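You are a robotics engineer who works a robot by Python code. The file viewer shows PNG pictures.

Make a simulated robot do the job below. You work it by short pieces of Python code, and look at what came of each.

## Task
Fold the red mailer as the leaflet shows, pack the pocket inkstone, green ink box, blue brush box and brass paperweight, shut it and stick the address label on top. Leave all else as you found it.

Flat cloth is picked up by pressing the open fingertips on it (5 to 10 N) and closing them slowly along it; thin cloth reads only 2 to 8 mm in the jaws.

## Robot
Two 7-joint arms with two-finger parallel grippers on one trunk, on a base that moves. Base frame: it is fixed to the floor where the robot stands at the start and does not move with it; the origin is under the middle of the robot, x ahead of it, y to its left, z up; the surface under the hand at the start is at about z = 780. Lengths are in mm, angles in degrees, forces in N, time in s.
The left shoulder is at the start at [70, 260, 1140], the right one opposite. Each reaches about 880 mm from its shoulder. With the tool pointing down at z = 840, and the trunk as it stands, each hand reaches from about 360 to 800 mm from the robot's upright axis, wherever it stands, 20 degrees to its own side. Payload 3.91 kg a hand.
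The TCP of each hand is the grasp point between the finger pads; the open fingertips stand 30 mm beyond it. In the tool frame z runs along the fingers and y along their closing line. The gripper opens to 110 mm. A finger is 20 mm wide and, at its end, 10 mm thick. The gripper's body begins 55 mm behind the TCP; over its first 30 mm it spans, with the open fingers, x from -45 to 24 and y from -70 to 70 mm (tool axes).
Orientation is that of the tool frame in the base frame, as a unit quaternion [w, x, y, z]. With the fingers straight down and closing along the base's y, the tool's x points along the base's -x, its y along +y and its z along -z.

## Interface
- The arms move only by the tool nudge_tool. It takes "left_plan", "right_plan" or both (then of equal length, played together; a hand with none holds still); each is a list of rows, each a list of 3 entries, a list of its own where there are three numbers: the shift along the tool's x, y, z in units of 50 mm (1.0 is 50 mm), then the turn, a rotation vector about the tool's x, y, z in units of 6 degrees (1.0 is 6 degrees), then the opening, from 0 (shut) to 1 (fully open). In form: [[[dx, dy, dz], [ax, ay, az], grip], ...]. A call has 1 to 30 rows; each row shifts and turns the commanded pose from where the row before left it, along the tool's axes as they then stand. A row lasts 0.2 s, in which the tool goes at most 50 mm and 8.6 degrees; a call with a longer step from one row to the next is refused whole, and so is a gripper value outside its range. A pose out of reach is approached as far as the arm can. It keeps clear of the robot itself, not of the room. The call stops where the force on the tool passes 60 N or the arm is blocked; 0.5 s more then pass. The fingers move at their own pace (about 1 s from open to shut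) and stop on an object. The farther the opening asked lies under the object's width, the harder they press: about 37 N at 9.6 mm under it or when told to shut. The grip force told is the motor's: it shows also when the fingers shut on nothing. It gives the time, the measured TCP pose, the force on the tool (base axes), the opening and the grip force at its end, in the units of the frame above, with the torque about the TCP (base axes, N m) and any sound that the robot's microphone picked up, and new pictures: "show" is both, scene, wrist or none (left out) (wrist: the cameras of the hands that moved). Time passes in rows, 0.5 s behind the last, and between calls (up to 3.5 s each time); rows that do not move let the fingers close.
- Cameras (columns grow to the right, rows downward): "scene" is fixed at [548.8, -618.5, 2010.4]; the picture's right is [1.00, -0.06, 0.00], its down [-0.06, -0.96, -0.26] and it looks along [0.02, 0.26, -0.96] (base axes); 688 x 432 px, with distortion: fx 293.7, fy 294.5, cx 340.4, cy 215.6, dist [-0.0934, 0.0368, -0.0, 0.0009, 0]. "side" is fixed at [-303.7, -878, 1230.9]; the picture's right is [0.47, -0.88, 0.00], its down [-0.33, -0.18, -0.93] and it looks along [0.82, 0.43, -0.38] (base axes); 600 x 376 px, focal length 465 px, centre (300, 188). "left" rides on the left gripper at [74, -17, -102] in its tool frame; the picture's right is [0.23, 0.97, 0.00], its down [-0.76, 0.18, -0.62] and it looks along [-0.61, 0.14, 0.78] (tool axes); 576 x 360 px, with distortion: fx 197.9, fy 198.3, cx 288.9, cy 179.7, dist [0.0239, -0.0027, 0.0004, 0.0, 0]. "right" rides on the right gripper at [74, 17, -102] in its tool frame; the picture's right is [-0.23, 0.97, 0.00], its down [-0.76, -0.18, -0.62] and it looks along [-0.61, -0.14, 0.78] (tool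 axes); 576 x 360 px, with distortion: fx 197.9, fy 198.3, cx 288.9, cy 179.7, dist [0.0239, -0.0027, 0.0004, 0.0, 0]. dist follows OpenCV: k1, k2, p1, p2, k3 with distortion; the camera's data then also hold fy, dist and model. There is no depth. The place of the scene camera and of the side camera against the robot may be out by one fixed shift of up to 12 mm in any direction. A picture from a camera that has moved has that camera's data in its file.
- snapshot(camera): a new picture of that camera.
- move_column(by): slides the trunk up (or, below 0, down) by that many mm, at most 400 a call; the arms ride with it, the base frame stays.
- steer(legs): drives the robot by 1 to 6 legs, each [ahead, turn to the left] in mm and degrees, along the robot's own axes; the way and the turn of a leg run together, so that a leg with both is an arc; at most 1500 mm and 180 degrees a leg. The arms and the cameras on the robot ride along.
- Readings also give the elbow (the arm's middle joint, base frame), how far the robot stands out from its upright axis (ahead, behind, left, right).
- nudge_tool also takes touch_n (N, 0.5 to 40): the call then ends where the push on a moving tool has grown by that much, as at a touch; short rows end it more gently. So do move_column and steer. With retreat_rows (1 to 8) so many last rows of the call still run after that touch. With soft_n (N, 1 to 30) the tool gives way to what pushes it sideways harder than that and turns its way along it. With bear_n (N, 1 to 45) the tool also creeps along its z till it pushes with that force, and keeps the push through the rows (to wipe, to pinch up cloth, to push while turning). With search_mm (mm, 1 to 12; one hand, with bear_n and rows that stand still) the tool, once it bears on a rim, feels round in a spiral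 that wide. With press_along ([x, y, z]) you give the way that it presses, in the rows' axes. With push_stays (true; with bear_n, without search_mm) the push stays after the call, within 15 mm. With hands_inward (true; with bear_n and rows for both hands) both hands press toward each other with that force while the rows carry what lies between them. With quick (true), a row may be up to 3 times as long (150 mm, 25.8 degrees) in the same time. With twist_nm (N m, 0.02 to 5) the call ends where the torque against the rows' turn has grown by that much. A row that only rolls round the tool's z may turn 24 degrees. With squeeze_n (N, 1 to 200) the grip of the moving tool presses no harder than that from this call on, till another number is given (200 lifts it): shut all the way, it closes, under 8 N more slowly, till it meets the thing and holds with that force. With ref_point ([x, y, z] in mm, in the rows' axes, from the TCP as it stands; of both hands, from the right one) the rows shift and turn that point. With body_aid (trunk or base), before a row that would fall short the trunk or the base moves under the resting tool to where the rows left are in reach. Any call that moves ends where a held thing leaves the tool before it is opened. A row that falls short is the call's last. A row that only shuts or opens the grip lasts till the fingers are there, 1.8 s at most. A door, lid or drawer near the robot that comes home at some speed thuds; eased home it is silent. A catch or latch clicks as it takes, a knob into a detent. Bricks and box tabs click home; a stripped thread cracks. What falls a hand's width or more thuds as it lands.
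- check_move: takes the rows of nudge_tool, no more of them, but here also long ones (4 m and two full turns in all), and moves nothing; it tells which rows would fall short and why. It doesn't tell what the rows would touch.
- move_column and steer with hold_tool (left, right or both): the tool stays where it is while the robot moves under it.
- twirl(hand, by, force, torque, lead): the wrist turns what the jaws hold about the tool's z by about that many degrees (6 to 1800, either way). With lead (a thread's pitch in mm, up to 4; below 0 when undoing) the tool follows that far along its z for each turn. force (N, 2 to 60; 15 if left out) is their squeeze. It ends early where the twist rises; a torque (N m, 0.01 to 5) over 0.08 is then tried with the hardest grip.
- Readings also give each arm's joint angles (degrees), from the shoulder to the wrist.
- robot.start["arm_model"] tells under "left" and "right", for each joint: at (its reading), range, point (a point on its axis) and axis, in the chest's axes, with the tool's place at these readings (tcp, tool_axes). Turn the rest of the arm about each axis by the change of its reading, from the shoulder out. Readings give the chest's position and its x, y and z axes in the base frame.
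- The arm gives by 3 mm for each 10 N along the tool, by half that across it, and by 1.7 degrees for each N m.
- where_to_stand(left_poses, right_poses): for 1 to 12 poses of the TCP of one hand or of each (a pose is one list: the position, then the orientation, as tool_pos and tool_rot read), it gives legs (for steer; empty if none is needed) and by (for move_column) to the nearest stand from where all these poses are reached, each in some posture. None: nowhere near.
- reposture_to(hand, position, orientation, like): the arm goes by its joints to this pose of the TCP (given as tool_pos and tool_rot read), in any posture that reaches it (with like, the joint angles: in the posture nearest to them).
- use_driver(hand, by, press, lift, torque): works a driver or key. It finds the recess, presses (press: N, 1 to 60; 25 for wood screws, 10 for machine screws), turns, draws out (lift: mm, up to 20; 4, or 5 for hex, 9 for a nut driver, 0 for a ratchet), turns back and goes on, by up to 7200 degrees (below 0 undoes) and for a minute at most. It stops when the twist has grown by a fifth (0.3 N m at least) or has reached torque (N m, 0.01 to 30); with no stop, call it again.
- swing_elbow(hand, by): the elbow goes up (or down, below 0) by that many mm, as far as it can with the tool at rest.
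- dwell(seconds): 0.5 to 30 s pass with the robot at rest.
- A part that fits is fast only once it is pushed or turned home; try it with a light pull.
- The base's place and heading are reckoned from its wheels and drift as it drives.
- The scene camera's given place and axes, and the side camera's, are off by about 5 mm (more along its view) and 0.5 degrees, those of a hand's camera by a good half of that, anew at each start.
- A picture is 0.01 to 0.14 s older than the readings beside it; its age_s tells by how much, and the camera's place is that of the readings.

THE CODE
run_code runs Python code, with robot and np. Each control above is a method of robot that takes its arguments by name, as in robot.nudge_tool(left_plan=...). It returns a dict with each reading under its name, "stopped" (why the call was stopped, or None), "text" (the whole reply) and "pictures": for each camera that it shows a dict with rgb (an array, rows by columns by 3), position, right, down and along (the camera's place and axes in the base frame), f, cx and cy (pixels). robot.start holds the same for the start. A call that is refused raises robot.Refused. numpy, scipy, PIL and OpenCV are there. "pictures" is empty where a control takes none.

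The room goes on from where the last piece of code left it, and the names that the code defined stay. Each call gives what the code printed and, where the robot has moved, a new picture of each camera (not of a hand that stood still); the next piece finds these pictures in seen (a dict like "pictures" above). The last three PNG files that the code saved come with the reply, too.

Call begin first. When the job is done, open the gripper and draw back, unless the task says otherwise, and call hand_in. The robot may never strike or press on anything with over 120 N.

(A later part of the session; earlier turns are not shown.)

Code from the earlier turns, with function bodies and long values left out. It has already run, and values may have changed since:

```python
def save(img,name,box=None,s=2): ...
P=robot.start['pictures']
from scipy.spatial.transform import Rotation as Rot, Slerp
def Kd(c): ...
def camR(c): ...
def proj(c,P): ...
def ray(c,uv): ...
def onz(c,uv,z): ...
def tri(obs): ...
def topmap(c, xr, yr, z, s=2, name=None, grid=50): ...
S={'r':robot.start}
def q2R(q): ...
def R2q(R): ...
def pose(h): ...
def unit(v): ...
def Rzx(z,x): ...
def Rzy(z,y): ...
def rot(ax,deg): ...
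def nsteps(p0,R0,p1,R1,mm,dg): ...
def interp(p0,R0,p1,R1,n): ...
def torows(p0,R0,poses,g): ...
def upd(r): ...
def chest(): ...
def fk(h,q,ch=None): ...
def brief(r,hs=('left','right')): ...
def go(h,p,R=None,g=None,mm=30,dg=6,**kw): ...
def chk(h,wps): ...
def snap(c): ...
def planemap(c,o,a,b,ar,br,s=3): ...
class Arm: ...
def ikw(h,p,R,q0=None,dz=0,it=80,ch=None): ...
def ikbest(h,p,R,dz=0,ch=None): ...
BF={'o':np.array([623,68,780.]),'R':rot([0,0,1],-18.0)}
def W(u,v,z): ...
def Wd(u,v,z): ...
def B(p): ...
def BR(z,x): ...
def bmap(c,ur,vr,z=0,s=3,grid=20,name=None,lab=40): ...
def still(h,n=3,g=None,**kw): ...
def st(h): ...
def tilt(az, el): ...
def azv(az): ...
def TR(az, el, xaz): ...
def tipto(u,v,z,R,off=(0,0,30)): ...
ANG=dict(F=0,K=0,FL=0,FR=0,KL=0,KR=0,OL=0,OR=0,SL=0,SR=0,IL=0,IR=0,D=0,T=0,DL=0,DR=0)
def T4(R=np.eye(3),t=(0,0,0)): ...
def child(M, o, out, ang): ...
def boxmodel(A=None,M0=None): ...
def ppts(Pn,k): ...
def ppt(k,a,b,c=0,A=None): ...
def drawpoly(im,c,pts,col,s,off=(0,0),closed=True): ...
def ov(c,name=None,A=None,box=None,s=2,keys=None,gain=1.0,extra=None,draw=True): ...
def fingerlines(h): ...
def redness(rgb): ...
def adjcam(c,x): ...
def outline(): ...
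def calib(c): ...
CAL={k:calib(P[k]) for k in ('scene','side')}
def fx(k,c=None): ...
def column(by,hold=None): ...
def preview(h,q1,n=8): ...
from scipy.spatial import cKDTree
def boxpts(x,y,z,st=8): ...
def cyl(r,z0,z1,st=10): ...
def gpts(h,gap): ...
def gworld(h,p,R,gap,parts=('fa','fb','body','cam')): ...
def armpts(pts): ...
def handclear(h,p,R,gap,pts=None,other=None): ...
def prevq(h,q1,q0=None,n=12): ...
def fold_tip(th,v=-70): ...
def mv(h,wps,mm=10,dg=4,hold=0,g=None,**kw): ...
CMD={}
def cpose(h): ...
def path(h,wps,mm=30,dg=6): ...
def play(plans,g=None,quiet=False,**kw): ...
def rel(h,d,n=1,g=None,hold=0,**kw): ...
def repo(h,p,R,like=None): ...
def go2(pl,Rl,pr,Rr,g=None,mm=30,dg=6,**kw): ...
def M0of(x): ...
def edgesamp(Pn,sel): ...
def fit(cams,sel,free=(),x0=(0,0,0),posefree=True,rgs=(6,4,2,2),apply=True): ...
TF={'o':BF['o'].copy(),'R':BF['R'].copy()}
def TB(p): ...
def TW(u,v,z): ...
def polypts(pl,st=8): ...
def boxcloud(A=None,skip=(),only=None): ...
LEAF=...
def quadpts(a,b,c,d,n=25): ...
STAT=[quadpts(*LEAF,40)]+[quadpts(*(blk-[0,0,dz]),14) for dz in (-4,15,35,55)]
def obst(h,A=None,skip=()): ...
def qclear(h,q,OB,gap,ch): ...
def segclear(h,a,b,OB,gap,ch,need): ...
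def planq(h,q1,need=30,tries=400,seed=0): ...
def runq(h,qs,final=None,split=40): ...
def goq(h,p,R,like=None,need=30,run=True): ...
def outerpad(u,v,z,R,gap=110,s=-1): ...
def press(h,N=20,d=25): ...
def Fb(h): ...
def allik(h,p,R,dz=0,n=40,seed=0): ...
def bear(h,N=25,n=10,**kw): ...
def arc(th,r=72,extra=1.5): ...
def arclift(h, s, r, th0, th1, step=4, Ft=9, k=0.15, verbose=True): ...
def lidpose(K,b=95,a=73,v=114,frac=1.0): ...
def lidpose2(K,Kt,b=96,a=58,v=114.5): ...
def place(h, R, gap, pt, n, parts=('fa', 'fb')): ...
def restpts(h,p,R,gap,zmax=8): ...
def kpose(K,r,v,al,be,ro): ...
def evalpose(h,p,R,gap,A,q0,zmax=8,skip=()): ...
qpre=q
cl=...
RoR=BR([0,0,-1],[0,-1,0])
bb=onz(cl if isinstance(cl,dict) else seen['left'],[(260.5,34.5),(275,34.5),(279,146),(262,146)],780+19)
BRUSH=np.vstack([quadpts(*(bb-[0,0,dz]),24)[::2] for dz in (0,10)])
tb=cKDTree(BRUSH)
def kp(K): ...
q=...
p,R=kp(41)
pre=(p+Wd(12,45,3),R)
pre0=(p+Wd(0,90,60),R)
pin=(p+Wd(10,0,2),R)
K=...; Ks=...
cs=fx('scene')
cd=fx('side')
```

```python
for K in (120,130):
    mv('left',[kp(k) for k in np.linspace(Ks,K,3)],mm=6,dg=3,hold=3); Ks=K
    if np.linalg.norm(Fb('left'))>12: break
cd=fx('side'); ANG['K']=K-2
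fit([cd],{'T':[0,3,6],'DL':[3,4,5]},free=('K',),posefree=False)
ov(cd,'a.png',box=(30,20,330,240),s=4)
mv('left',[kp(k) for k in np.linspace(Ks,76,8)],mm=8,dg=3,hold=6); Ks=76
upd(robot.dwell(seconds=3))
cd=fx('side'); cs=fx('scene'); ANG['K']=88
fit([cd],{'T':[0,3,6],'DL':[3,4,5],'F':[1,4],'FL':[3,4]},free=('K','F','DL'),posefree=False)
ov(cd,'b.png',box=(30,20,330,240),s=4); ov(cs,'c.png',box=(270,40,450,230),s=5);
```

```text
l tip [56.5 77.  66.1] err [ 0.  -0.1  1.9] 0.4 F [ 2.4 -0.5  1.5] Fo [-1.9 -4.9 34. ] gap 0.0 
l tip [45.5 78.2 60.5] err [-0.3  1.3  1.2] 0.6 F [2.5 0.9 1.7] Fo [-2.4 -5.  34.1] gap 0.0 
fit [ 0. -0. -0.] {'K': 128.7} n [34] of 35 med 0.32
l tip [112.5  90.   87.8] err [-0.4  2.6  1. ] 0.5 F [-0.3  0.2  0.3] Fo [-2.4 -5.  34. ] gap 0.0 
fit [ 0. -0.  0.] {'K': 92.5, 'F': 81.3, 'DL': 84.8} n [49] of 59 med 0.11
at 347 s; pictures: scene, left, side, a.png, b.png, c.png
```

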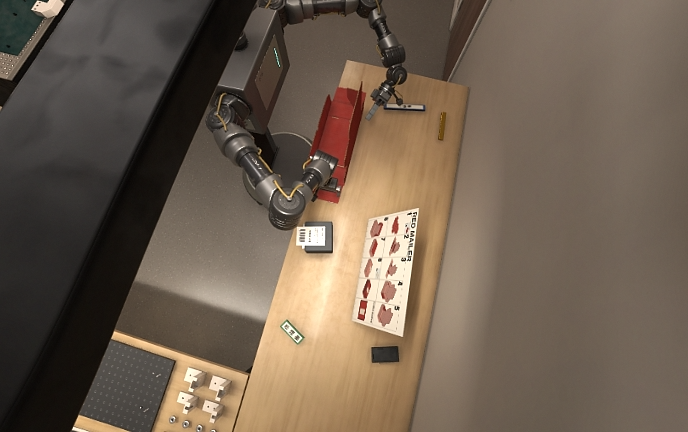

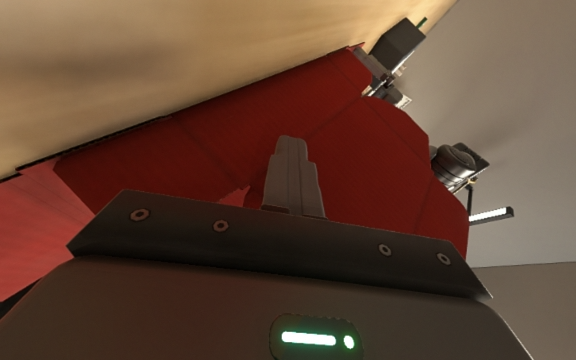

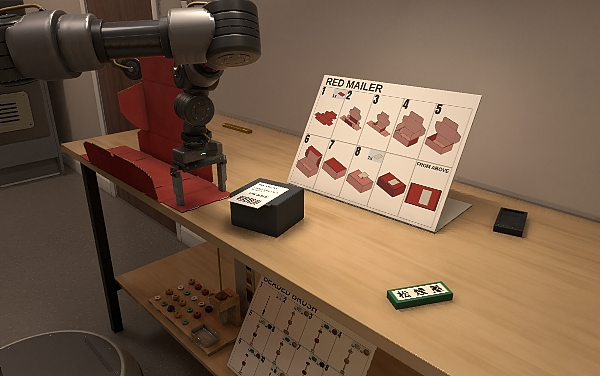

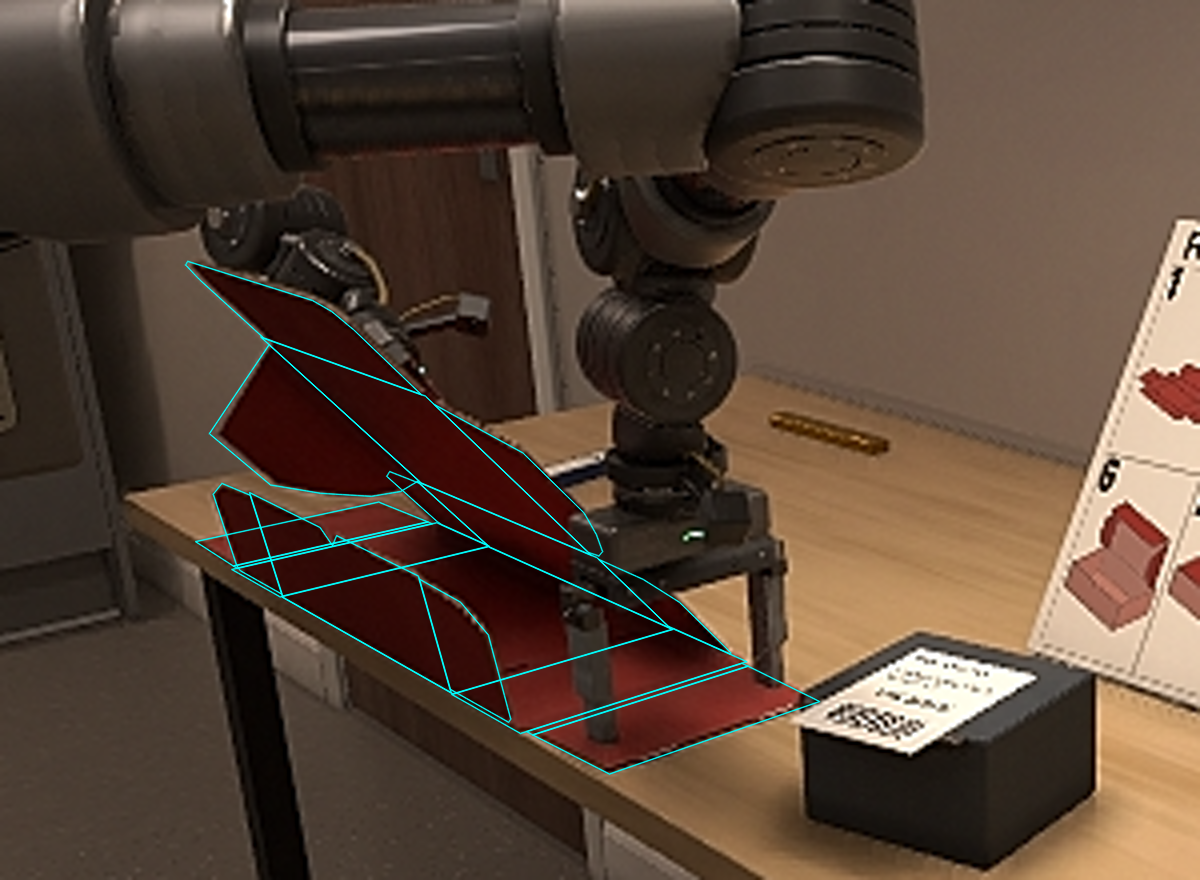

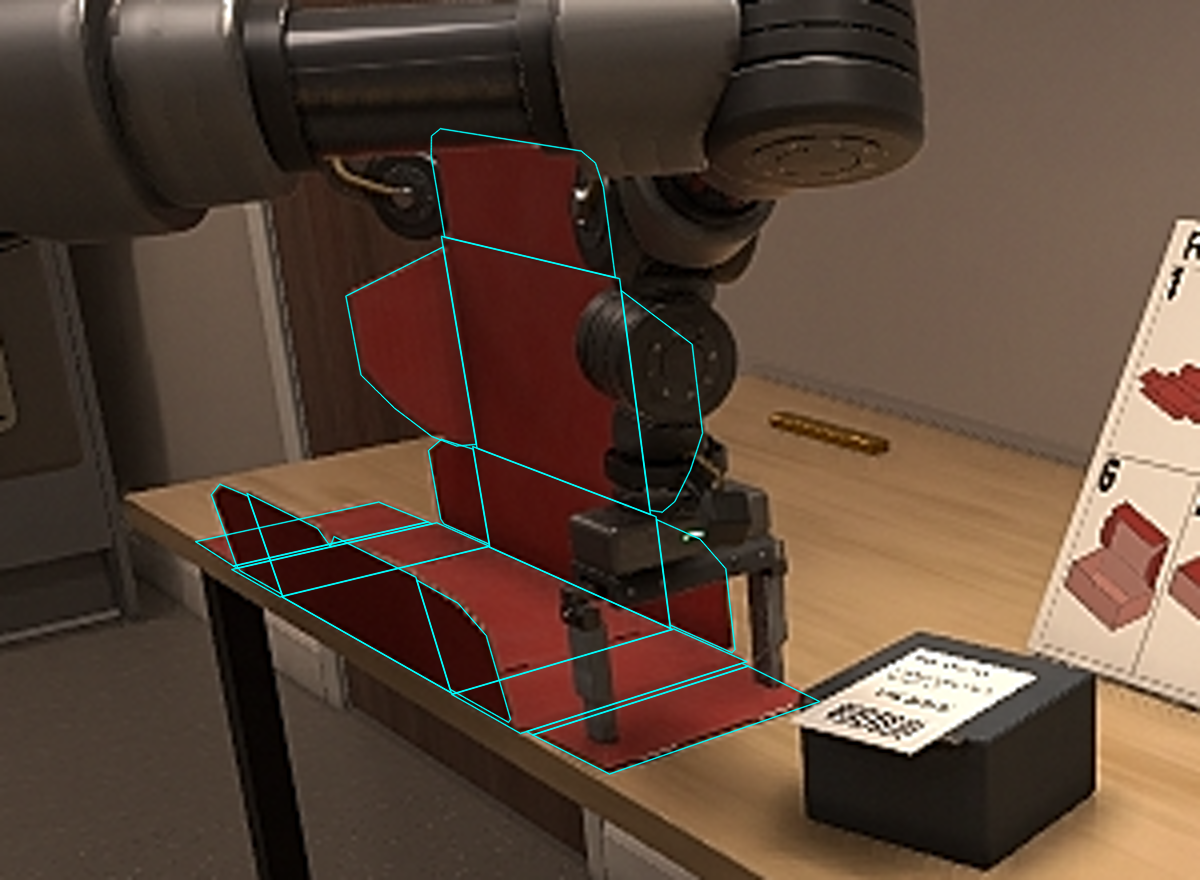

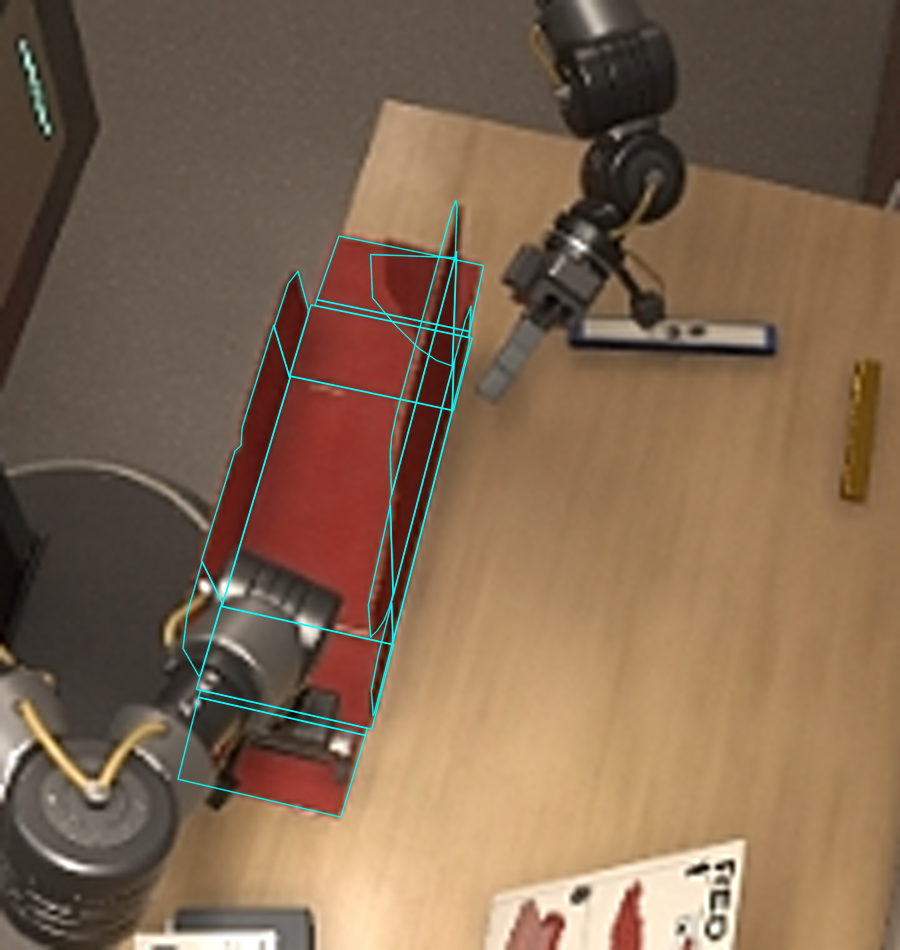

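```python
ANG['DL']=66
def handR(az,el,ro):
    # the hand lies toward azimuth az from the tip, el above the horizontal; ro=0: camera up
    zt=-Wd(np.cos(np.radians(el))*np.cos(np.radians(az)),np.cos(np.radians(el))*np.sin(np.radians(az)),np.sin(np.radians(el)))
    xt=Wd(-np.sin(np.radians(el))*np.cos(np.radians(az)),-np.sin(np.radians(el))*np.sin(np.radians(az)),np.cos(np.radians(el)))
    return Rzx(zt,xt)@rot([0,0,1],ro)
def pushpose(h,k,ang,a,b,R,gap=0,A=None,side=-1,parts=('fa','fb'),off=1.4):
    M=boxmodel({**(A or {}),k:ang})[k][0]; n=M[:3,2]*side
    return place(h,R,gap,M[:3,:3]@[a,b,0]+M[:3,3]+n*off,n,parts),R
def scan(h,seq,gap=0,dz=0,q0=None,show=False,skip=()):
    cp,cR=chest(); S0=S['r']; S['r']=dict(S0); S['r']['chest position']=cp+[0,0,dz]
    try:
        q=ikbest(h,*seq[0][0])[1] if q0 is None else q0; qs=q; o=[]
        for (p,R),A in seq:
            q,e,m,c_,zt,pts=evalpose(h,p,R,gap,A,q,skip=skip); o.append((e,m,c_,zt,handclear(h,p,R,gap,pts)))
            if show: print(A,np.round(B(p)),np.round(q),np.round(o[-1]))
    finally: S['r']=S0
    o=np.array(o); return dict(err=round(o[:,0].max()),marg=round(o[:,1].min()),clear=round(o[:,2].min()),zmin=round(o[:,3].min()),other=round(o[:,4].min()),q0=np.round(qs).astype(int).tolist())
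EB={'KL':-1,'KR':1,'FL':1,'FR':-1}
for el,ro in [(22,-90),(22,90),(30,0),(35,-45),(35,45),(45,0)]:
    seq=[(pushpose('left','KL',ph,55,-48,handR(np.interp(ph,[0,118],[62,92]),el,ro)),{'KL':ph}) for ph in (0,30,60,90,118)]
    print('KL',el,ro,scan('left',seq),np.round(BF['R'].T@seq[0][0][1][:,0],1))
for dz in (0,130):
  for el,ro in [(30,-90),(30,90),(45,0),(45,-45),(45,45),(65,-90),(65,90)]:
    seq=[(pushpose('left','FL',ph,55,48,handR(np.interp(ph,[0,118],[118,90]),el,ro),A={'F':90}),{'FL':ph,'F':90,'KL':92}) for ph in (0,30,60,90,118)]
    print('FL',dz,el,ro,scan('left',seq,dz=dz))
```

```text
KL 22 -90 {'err': 0, 'marg': 27, 'clear': 11, 'zmin': 12, 'other': 309, 'q0': [78, 37, -105, 77, -41, 60, -63]} [ 0.9 -0.5  0. ]
KL 22 90 {'err': 0, 'marg': 27, 'clear': 11, 'zmin': 12, 'other': 309, 'q0': [77, 37, -104, 77, -42, 60, 117]} [-0.9  0.5  0. ]
KL 30 0 {'err': 0, 'marg': 24, 'clear': 8, 'zmin': 41, 'other': 309, 'q0': [86, 37, -117, 84, -30, 54, -144]} [-0.2 -0.4  0.9]
KL 35 -45 {'err': 0, 'marg': 23, 'clear': 8, 'zmin': 34, 'other': 307, 'q0': [84, 38, -107, 86, -44, 47, -103]} [ 0.4 -0.7  0.6]
KL 35 45 {'err': 53, 'marg': 0, 'clear': 9, 'zmin': 34, 'other': 308, 'q0': [75, 37, -89, 83, -62, 42, 158]} [-0.8 -0.   0.6]
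KL 45 0 {'err': 0, 'marg': 20, 'clear': 1, 'zmin': 68, 'other': 309, 'q0': [91, 37, -114, 92, -41, 39, -143]} [-0.3 -0.6  0.7]
FL 0 30 -90 {'err': 39, 'marg': 0, 'clear': 9, 'zmin': 29, 'other': 310, 'q0': [16, 68, -69, 144, -4, -29, -49]}
FL 0 30 90 {'err': 39, 'marg': 0, 'clear': 9, 'zmin': 29, 'other': 310, 'q0': [19, 68, -74, 144, -1, -29, 130]}
FL 0 45 0 {'err': 107, 'marg': 0, 'clear': 1, 'zmin': 70, 'other': 310, 'q0': [59, 63, -100, 144, -23, -46, -106]}
FL 0 45 -45 {'err': 120, 'marg': 0, 'clear': 8, 'zmin': 56, 'other': 309, 'q0': [63, 61, -103, 144, -24, -48, -57]}
FL 0 45 45 {'err': 189, 'marg': 0, 'clear': 1, 'zmin': -66, 'other': 308, 'q0': [-9, 11, -29, 144, 64, -115, 55]}
FL 0 65 -90 {'err': 131, 'marg': 0, 'clear': 1, 'zmin': 96, 'other': 297, 'q0': [99, 28, -126, 144, -51, -45, 50]}
FL 0 65 90 {'err': 181, 'marg': 0, 'clear': 1, 'zmin': -17, 'other': 297, 'q0': [10, 25, -49, 144, 47, -115, 48]}
FL 130 30 -90 {'err': 0, 'marg': 19, 'clear': 9, 'zmin': 29, 'other': 310, 'q0': [-20, 44, -26, 125, -27, -14, -66]}
FL 130 30 90 {'err': 0, 'marg': 19, 'clear': 9, 'zmin': 29, 'other': 310, 'q0': [-22, 41, -21, 125, -32, -15, 113]}
FL 130 45 0 {'err': 0, 'marg': 11, 'clear': 1, 'zmin': 70, 'other': 310, 'q0': [29, 58, -91, 133, -2, -36, -139]}
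FL 130 45 -45 {'err': 0, 'marg': 10, 'clear': 8, 'zmin': 56, 'other': 309, 'q0': [29, 58, -90, 134, -3, -38, -93]}
FL 130 45 45 {'err': 59, 'marg': 0, 'clear': 1, 'zmin': 56, 'other': 308, 'q0': [-17, -16, 0, 134, 74, -115, -1]}
FL 130 65 -90 {'err': 0, 'marg': 7, 'clear': 1, 'zmin': 96, 'other': 297, 'q0': [61, 42, -109, 137, -45, -52, 8]}
FL 130 65 90 {'err': 14, 'marg': 0, 'clear': 1, 'zmin': 58, 'other': 297, 'q0': [-14, 8, -29, 137, 53, -106, 9]}
at 347 s; pictures: none, as the robot has not moved
```

```python
def earpose(k,ph,el=28,ro=-70,a=55,b=48):
    h='left' if k[1]=='L' else 'right'; s=1 if k[1]=='L' else -1
    az=np.interp(ph,[-20,0,118],[62,62,92]) if k[0]=='K' else np.interp(ph,[-20,0,118],[118,118,90])
    return pushpose(h,k,ph,a,EB[k]*b,handR(s*az,el,s*ro))
print(scan('left',[(earpose('KL',ph),{'KL':max(ph,0)}) for ph in (-15,0,30,60,90,118)],q0=S['r']['left_joint angles']))
p,R=earpose('KL',-15)
mv('left',[(p+Wd(10,-20,25),R),(p,R)],mm=12,hold=2,touch_n=4)
def sweep(h,fn,a0,stops,mm=6,dg=3,lim=12):
    for a1 in stops:
        mv(h,[fn(k) for k in np.linspace(a0,a1,max(2,int(abs(a1-a0)/6)+1))[1:]],mm=mm,dg=dg,hold=3); a0=a1
        if np.linalg.norm(Fb(h))>lim or S['r']['stopped']: print('halt at',a1); return a1
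    return a0
a=sweep('left',lambda x:earpose('KL',x),-15,(20,50,80,100,116),mm=8)
c1=snap('left'); ov(c1,'a.png',{'KL':a})
if a==116:
    sweep('left',lambda x:earpose('KL',x),a,(72,),mm=8)
    ANG['KL']=92; ov(snap('left'),'b.png'); ov(fx('scene'),'c.png',box=(270,60,420,220),s=6)
```

```text
{'err': 0, 'marg': 26, 'clear': 6, 'zmin': 17, 'other': 310, 'q0': [88, 30, -115, 85, -19, 51, -12]}
l tip [105.8 172.8  46.1] err [-0.5  0.8  1.4] 0.5 F [ 0.3 -0.  -0.2] Fo [-1.2 -4.2 33.3] gap 0.0 
l tip [ 71.2 172.4  43.4] err [-2.2 -0.3  0.5] 0.3 F [ 1.   0.4 -0.5] Fo [-1.6 -5.8 34. ] gap 0.0 
l tip [ 51.9 163.6  44.6] err [2.1 4.8 2.7] 0.3 F [4.2 9.1 3.9] Fo [-1.4 -6.9 34.4] gap 0.0 
SHORT []
l tip [ 25.2 148.7  43.4] err [4.5 8.4 7.5] 0.7 F [ 8.2 22.9 13.6] Fo [ -3.8 -12.2  33. ] gap 0.0 
halt at 80
at 357 s; pictures: scene, left, side, a.png
```

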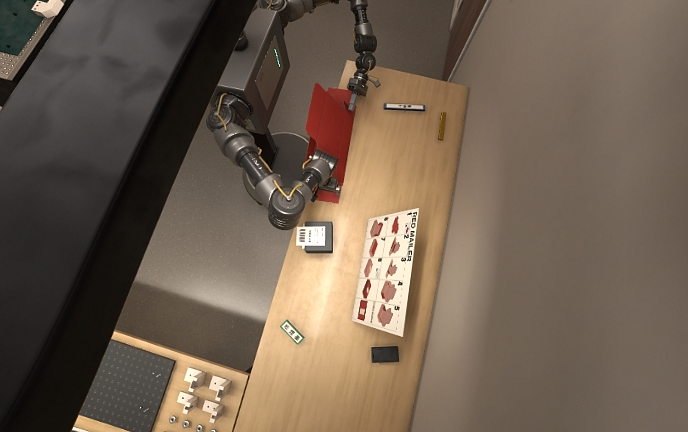

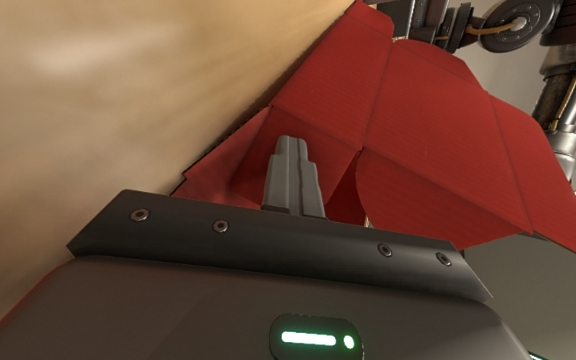

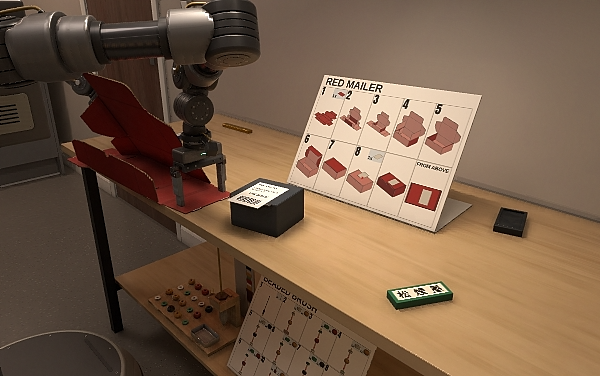

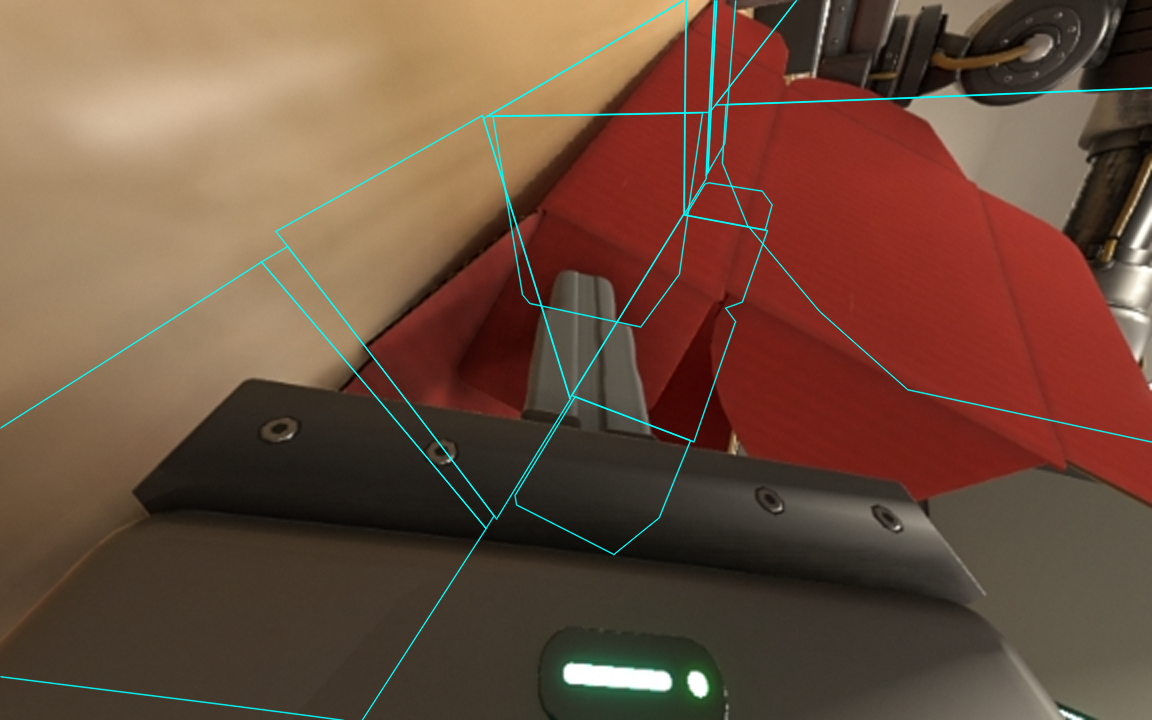

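```python
CMD['left']=earpose('KL',80)
sweep('left',lambda x:earpose('KL',x),80,(60,40,20,-10),mm=6,lim=40)
p,R=earpose('KL',-10); mv('left',[(p+Wd(20,25,15),R)],mm=10,hold=3)
cs=fx('scene'); cd=fx('side'); ANG['KL']=0
ov(cs,'a.png',box=(270,60,420,220),s=6); ov(cd,'b.png',box=(30,20,330,240),s=4);
```

```text
l tip [ 42.6 152.4  40.6] err [-0.5  0.2 -0.7] 0.3 F [1.1 0.9 0.1] Fo [-3.5 -9.2 34.9] gap 0.0 
l tip [ 56.4 164.3  41.3] err [-0.6 -0.4 -0.8] 0.7 F [-0.3 -0.1  0.2] Fo [-4.6 -8.7 34.6] gap 0.0 
l tip [ 72.8 173.9  43.3] err [-0.8  1.3  0.3] 0.7 F [0.1 0.1 0.4] Fo [-3.9 -7.9 34.2] gap 0.0 
l tip [101.3 174.   46.4] err [-0.4  0.7  2.2] 0.5 F [-0.9  0.  -0.3] Fo [-4.6 -8.  34.9] gap 0.0 
l tip [121.8 199.6  60.7] err [0.1 1.4 1.5] 0.5 F [-0.1  0.8  0.1] Fo [-3.3 -8.3 33.8] gap 0.0
at 367 s; pictures: scene, left, side, a.png, b.png
```

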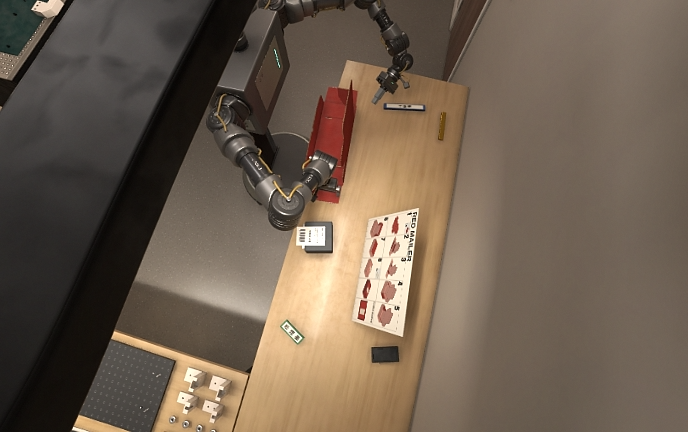

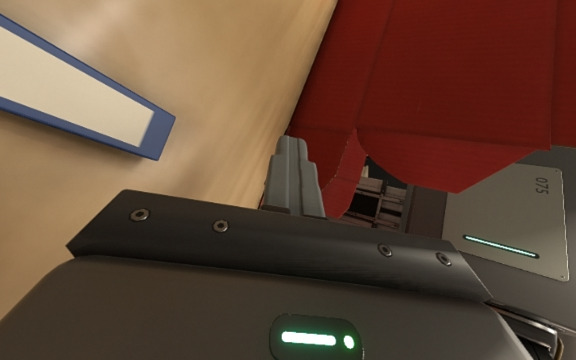

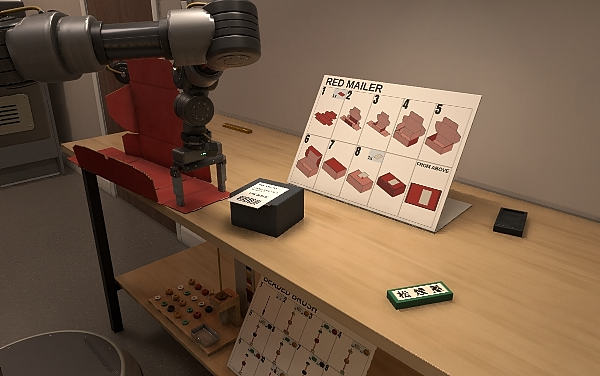

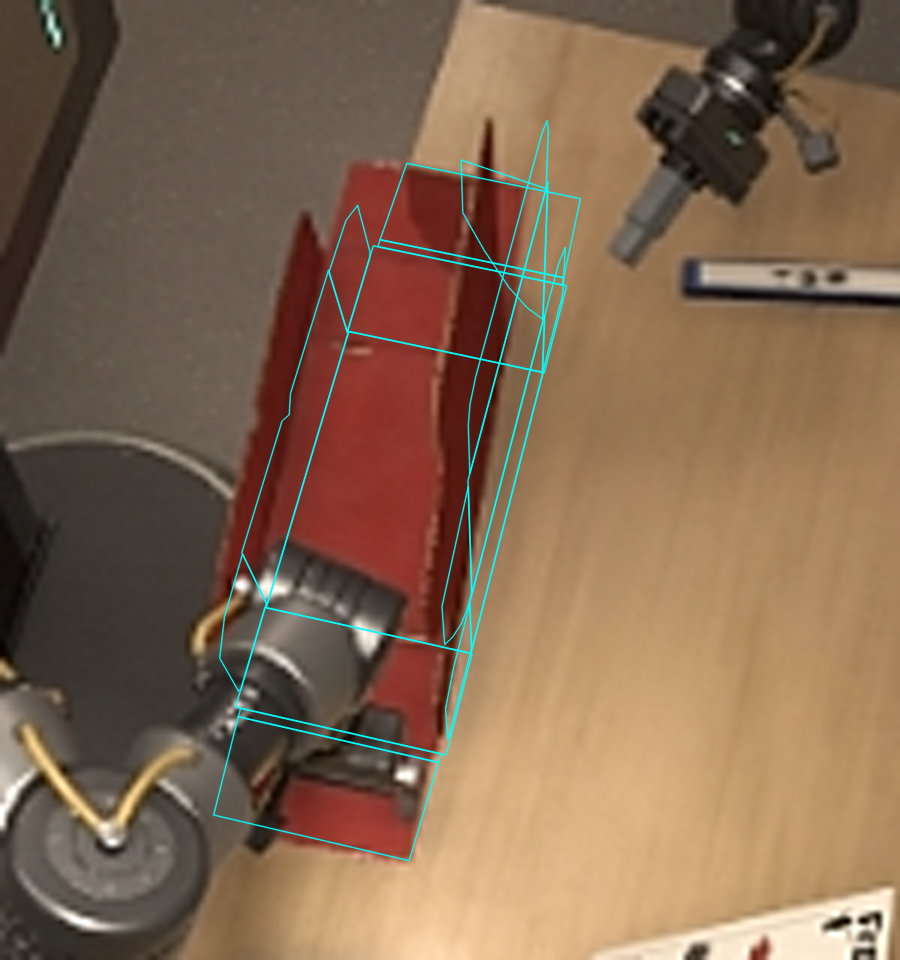

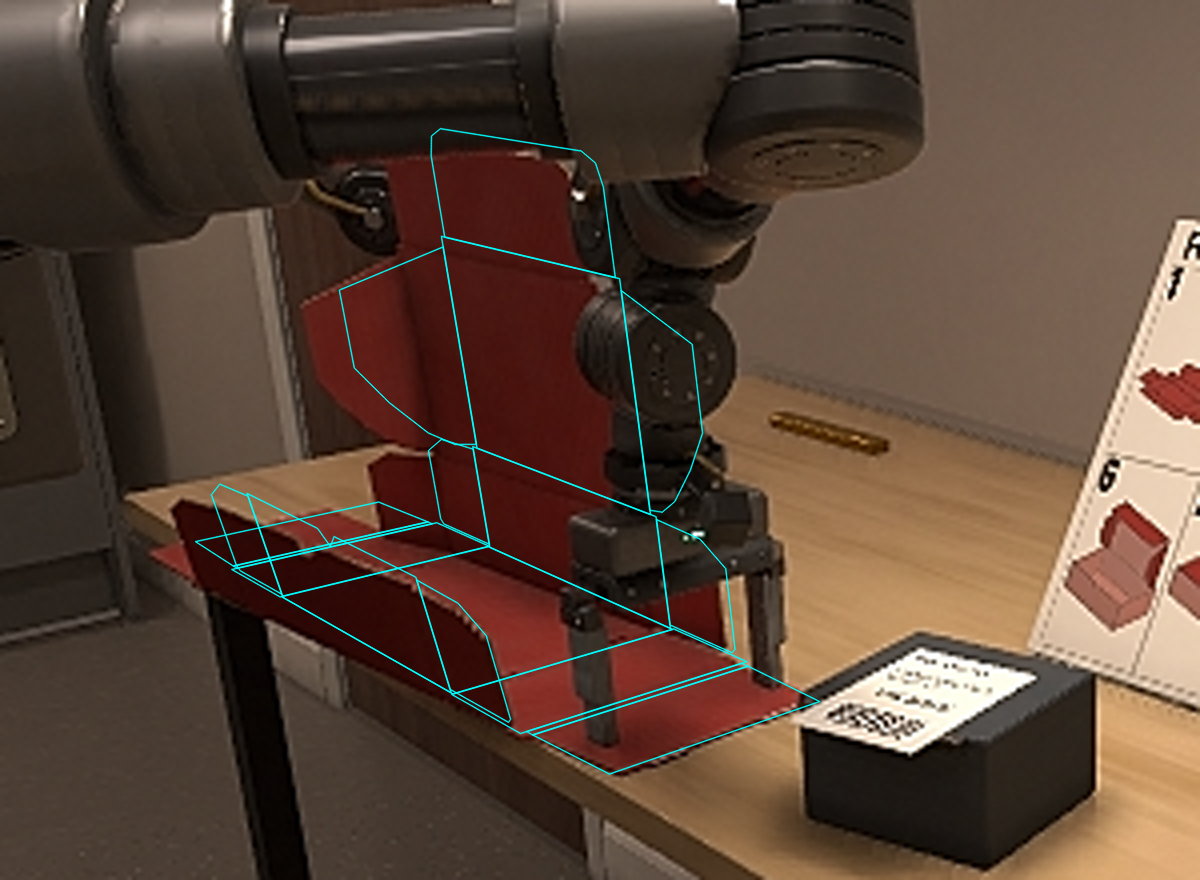

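```python
ANG.update(KL=15,K=91,F=82)
fit([cd,cs],{'T':[0,3,6],'DL':[3,4,5],'F':[1,4],'FL':[2,3,4],'IR':[0,1],'IL':[0,1,2],'KL':[2,3],'KR':[2]},free=('K','F','DL','KL','D'),x0=(-22,-4,4.7),rgs=(6,4,3,2,2))
print(TB(BF['o']),np.degrees(Rot.from_matrix(TF['R'].T@BF['R']).as_rotvec()))
ov(cs,'a.png',box=(270,60,420,220),s=6); ov(cd,'b.png',box=(30,20,330,240),s=4); ov(seen['left'],'c.png',gain=1.5);
```

```text
fit [-20.4  -5.9   4.4] {'K': 93.8, 'F': 81.3, 'DL': 75.1, 'KL': 11.0, 'D': -0.3} n [99, 89] of 115 med 0.26
[-68.25932374 -11.05479164   0.        ] [0.         0.         5.29540916]
at 367 s; pictures: a.png, b.png, c.png
```

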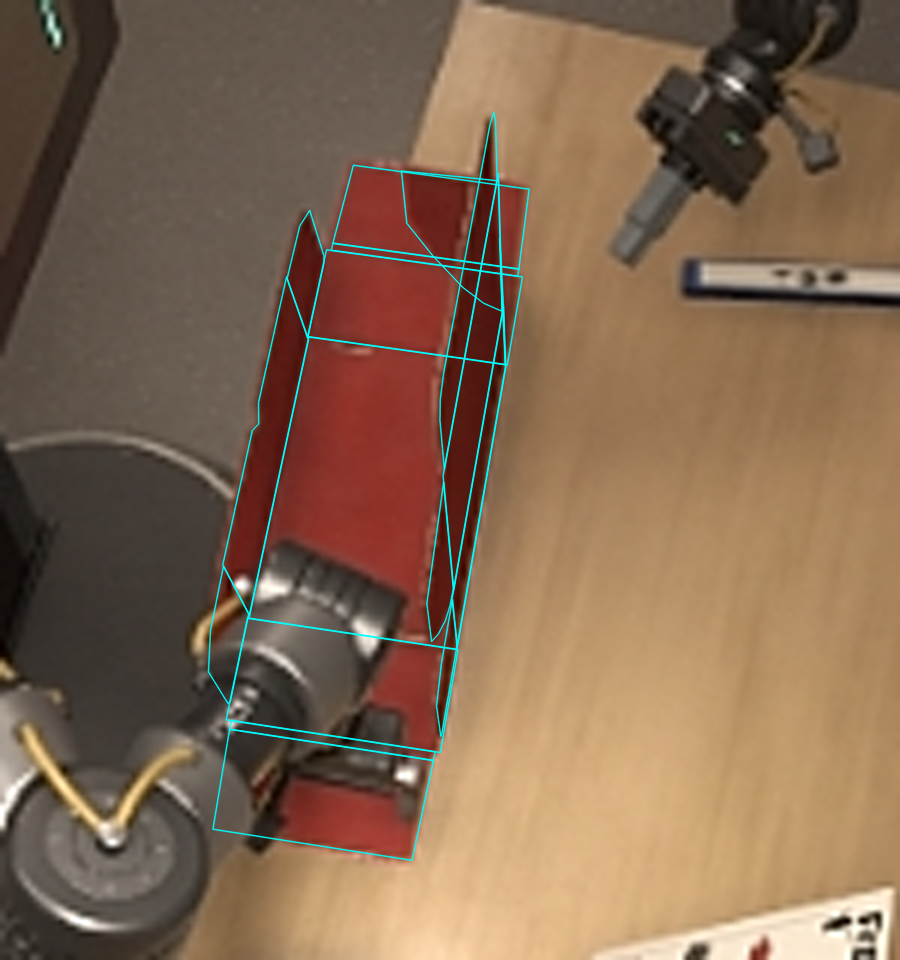

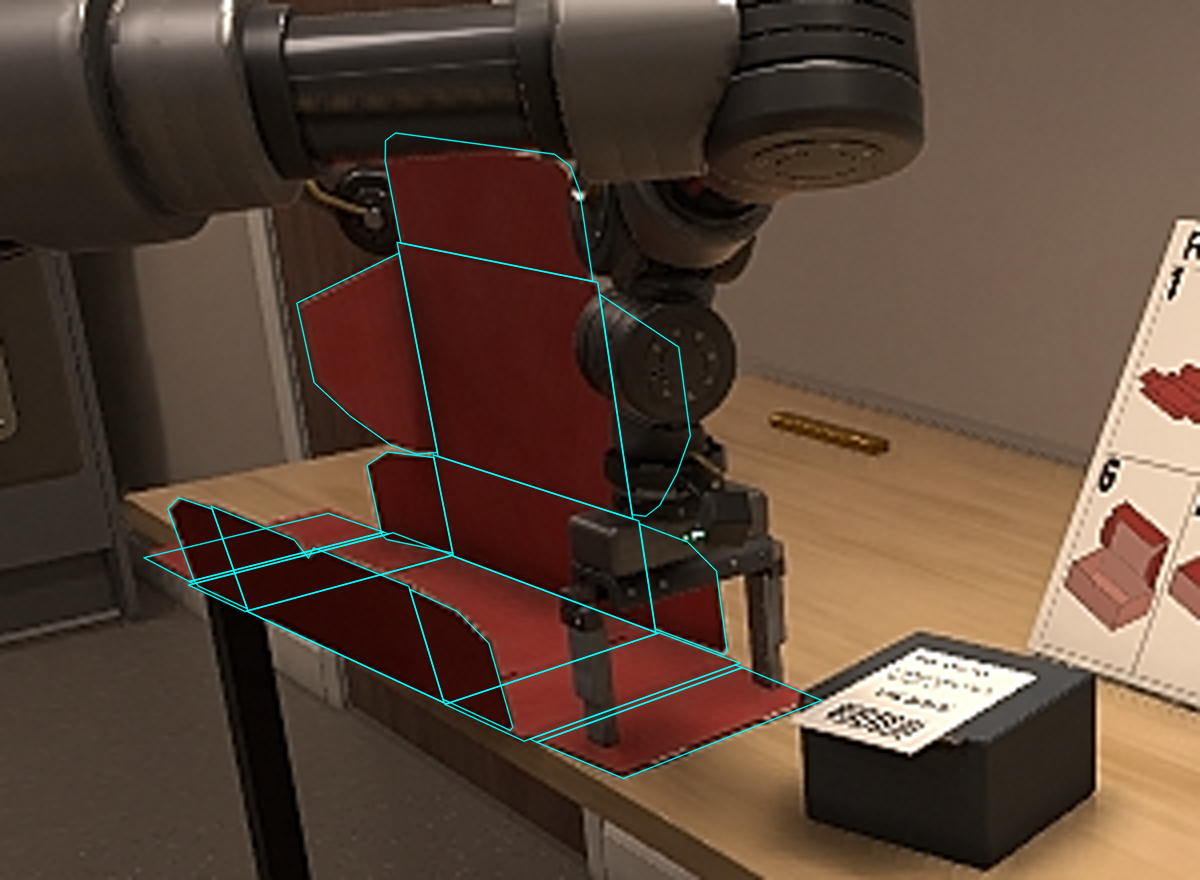

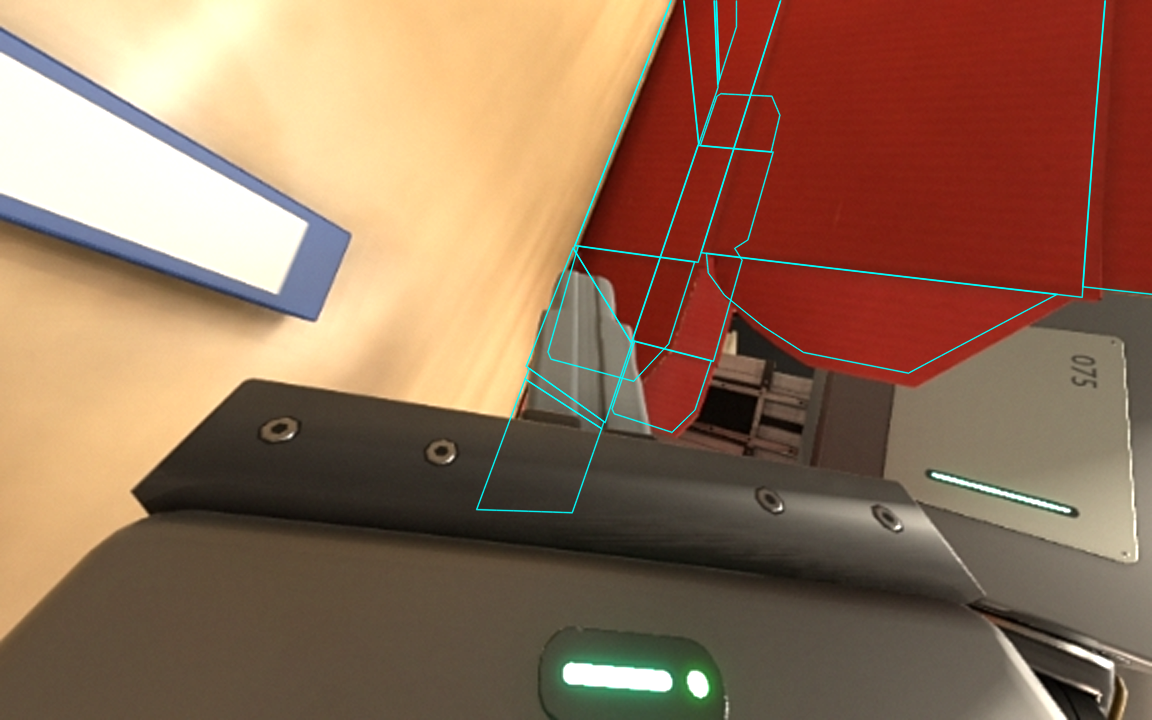

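```python
ANG.update(D=0,DL=68)
CMD.clear(); rel('right',(0,0,28),n=3); CMD.clear()
r=upd(robot.steer(legs=[[-90,0]],hold_tool='both')); CMD.clear(); print(r['stopped'],r['robot x, y, heading'],r['left_joint angles'],r['right_joint angles']); st('left'); st('right')
cs=fx('scene'); cd=fx('side')
fit([cd,cs],{'T':[0,3,6],'DL':[3,4,5],'F':[1,4],'FL':[2,3,4],'IR':[0,1,2],'IL':[0,1,2],'KL':[2,3],'KR':[2]},free=('K','F','KL'),rgs=(4,3,2,2))
for el,ro,az1 in [(40,-70,92),(45,-45,100),(45,-90,100),(45,-45,120),(50,-70,115),(45,0,125),(38,-45,110)]:
    seq=[(pushpose('left','KL',ph,66,-13,handR(np.interp(ph,[0,118],[50,az1]),el,ro)),{'KL':ph}) for ph in (0,30,60,90,118)]
    print('KL',el,ro,az1,scan('left',seq,skip=('OL','SL','IL','base')))
ov(snap('right'),'a.png');
```

```text
None [119.1, 250.1, -18.2] [85.2, 21.4, -128.3, 43.7, -13.2, 84.4, -64.6] [99.5, 38.9, -117.4, 107.8, -67.5, 0.8, 66.5]
left B [177.4 213.6  72.6] z [-0.467 -0.748 -0.472] x [ 0.71  -0.635  0.304] F [0.2 0.1 0.5] gap 0.0
right B [   7.6 -250.4   48.7] z [-0.004  0.001 -1.   ] x [-0.078 -0.997 -0.001] F [ 0.   0.  -0.8] gap 110.1
fit [-0.2 -0.4  0.2] {'K': 93.3, 'F': 81.8, 'KL': 10.8} n [93, 98] of 121 med 0.21
KL 40 -70 92 {'err': 0, 'marg': 28, 'clear': 6, 'zmin': 4, 'other': 312, 'q0': [86, 24, -119, 63, -49, 59, -95]}
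KL 45 -45 100 {'err': 0, 'marg': 28, 'clear': 10, 'zmin': 17, 'other': 312, 'q0': [88, 25, -118, 68, -50, 52, -116]}
KL 45 -90 100 {'err': 0, 'marg': 26, 'clear': 1, 'zmin': 19, 'other': 308, 'q0': [88, 25, -118, 67, -51, 53, -73]}
KL 45 -45 120 {'err': 0, 'marg': 20, 'clear': 10, 'zmin': 17, 'other': 307, 'q0': [88, 25, -118, 68, -50, 52, -116]}
KL 50 -70 115 {'err': 0, 'marg': 21, 'clear': 9, 'zmin': 25, 'other': 301, 'q0': [89, 25, -117, 71, -52, 46, -91]}
KL 45 0 125 {'err': 0, 'marg': 18, 'clear': 0, 'zmin': 31, 'other': 310, 'q0': [92, 24, -129, 71, -34, 56, -153]}
KL 38 -45 110 {'err': 0, 'marg': 24, 'clear': 12, 'zmin': 3, 'other': 312, 'q0': [86, 24, -120, 62, -47, 62, -118]}
at 371 s; pictures: scene, right, left, side, a.png
```

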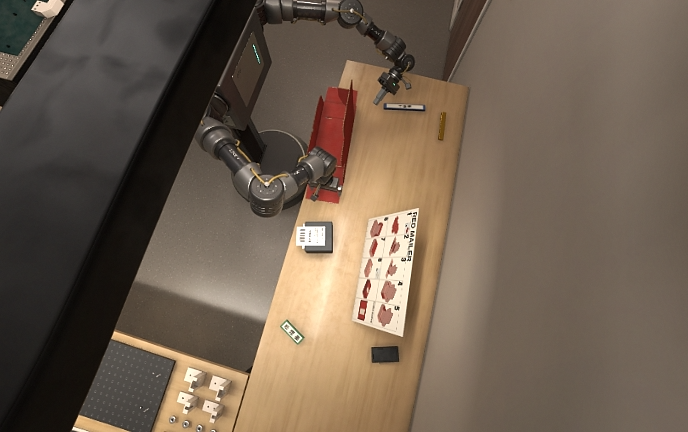

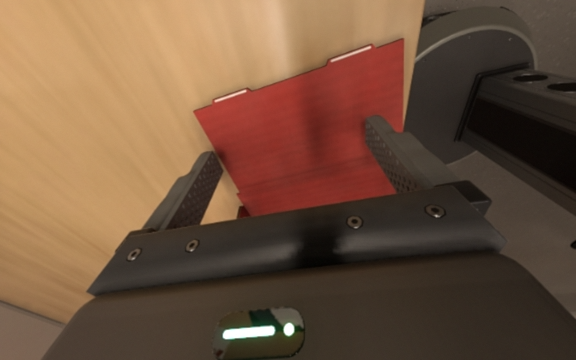

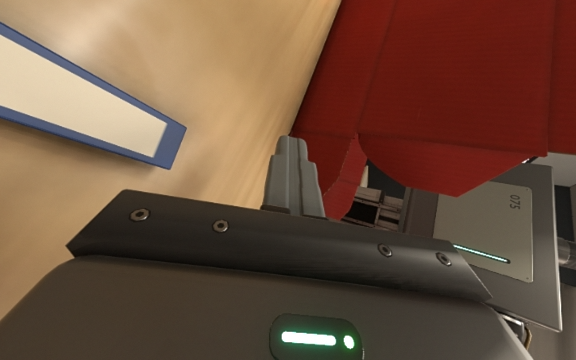

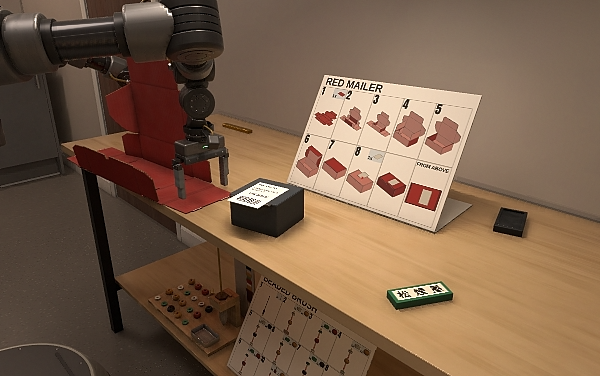

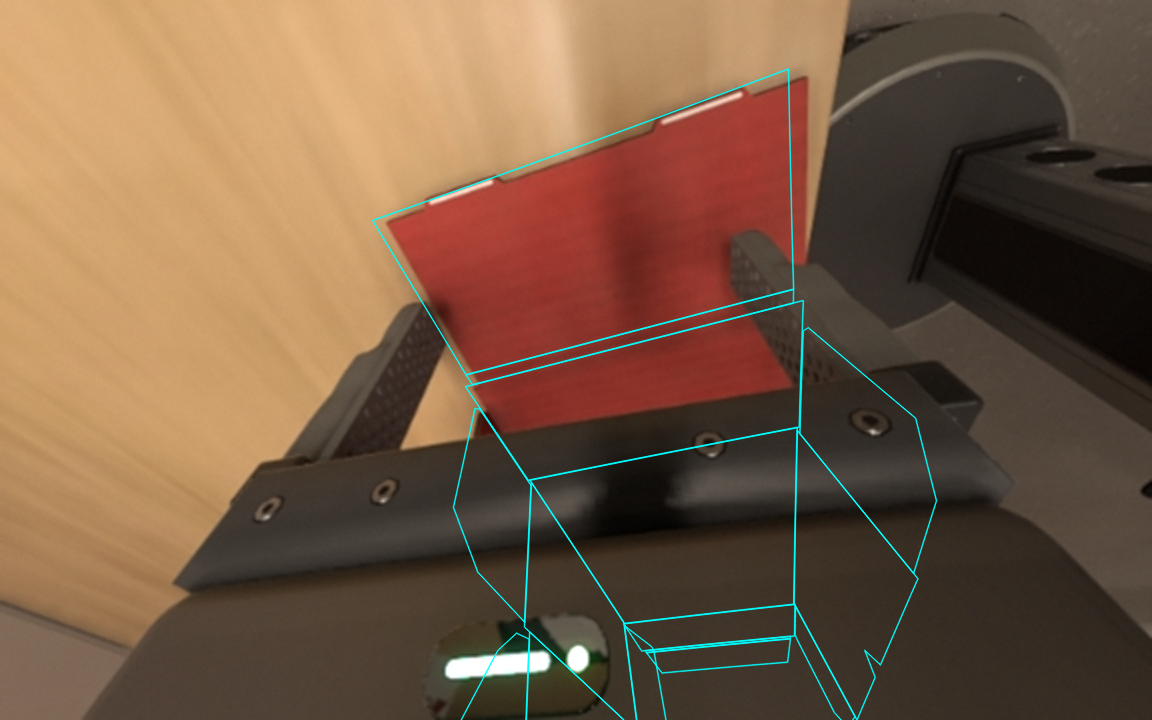

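```python
def reanchor(M):
    # M: 4x4 move of the room's things in the reported frame
    global STAT,LEAF,BRUSH
    Q,t=M[:3,:3],M[:3,3]
    for k in CAL:
        c=adjcam(P[k],CAL[k]); Rn=Q@Rot.from_rotvec(CAL[k][:3]).as_matrix()
        CAL[k]=np.r_[Rot.from_matrix(Rn).as_rotvec(),Q@c['position']+t-P[k]['position']]
    for F_ in (TF,BF): F_['o']=Q@F_['o']+t; F_['R']=Q@F_['R']
    STAT=[s@Q.T+t for s in STAT]
def anchorfit(cams,sel,rgs=(14,8,4,3)):
    x=fit(cams,sel,rgs=rgs,apply=False); M=M0of(x)@np.linalg.inv(M0of([0,0,0])); reanchor(M); return x
RoL=BR([0,0,-1],[0,1,0]); RoR=BR([0,0,-1],[0,-1,0])
goq('left',W(10,265,130),RoL,like=[105,25,-125,100,-60,5,80],need=25)
mv('right',[(W(5,-255,110),RoR)],mm=20,hold=3)
cl=snap('left'); cr=snap('right')
print('L'); fit([cl],{'IL':[0,1,2]},rgs=(14,8,4,3),apply=False); print('R'); fit([cr],{'IR':[0,1,2]},rgs=(14,8,4,3),apply=False)
anchorfit([cl,cr],{'IL':[0,1,2],'IR':[0,1,2]})
ov(cl,'a.png'); ov(cr,'b.png');
```

```text
goal q [ 116.   30. -123.  124.  -62.    8.   95.] err 0.0 margin 20
via [ 111.   26. -125.   96.  -58.   30.   61.] clear 30 27 76
left repo None [138.2 187.1  93.8] [98.6, 23.6, -127.0, 69.9, -35.3, 58.1, -1.3]
left repo None [ 79.7 244.2 117.1] [108.5, 27.2, -121.4, 96.0, -61.7, 28.3, 59.8]
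left repo None [  8.8 264.3 130.5] [114.4, 30.9, -118.9, 123.3, -65.8, 8.9, 94.5]
r tip [   3.  -253.4   79.8] err [-2.   1.6 -0.2] 0.0 F [-0.1  0.2  0.4] Fo [ 1.1 -0.3 -1.1] gap 110.1 
L
fit [-3.1  0.8 -0.3] {} n [22] of 24 med 0.16
R
fit [-1.8  2.4 -0.5] {} n [23] of 24 med 0.11
fit [-1.1  1.1 -0.7] {} n [20, 23] of 48 med 0.2
at 378 s; pictures: scene, right, left, side, a.png, b.png
```

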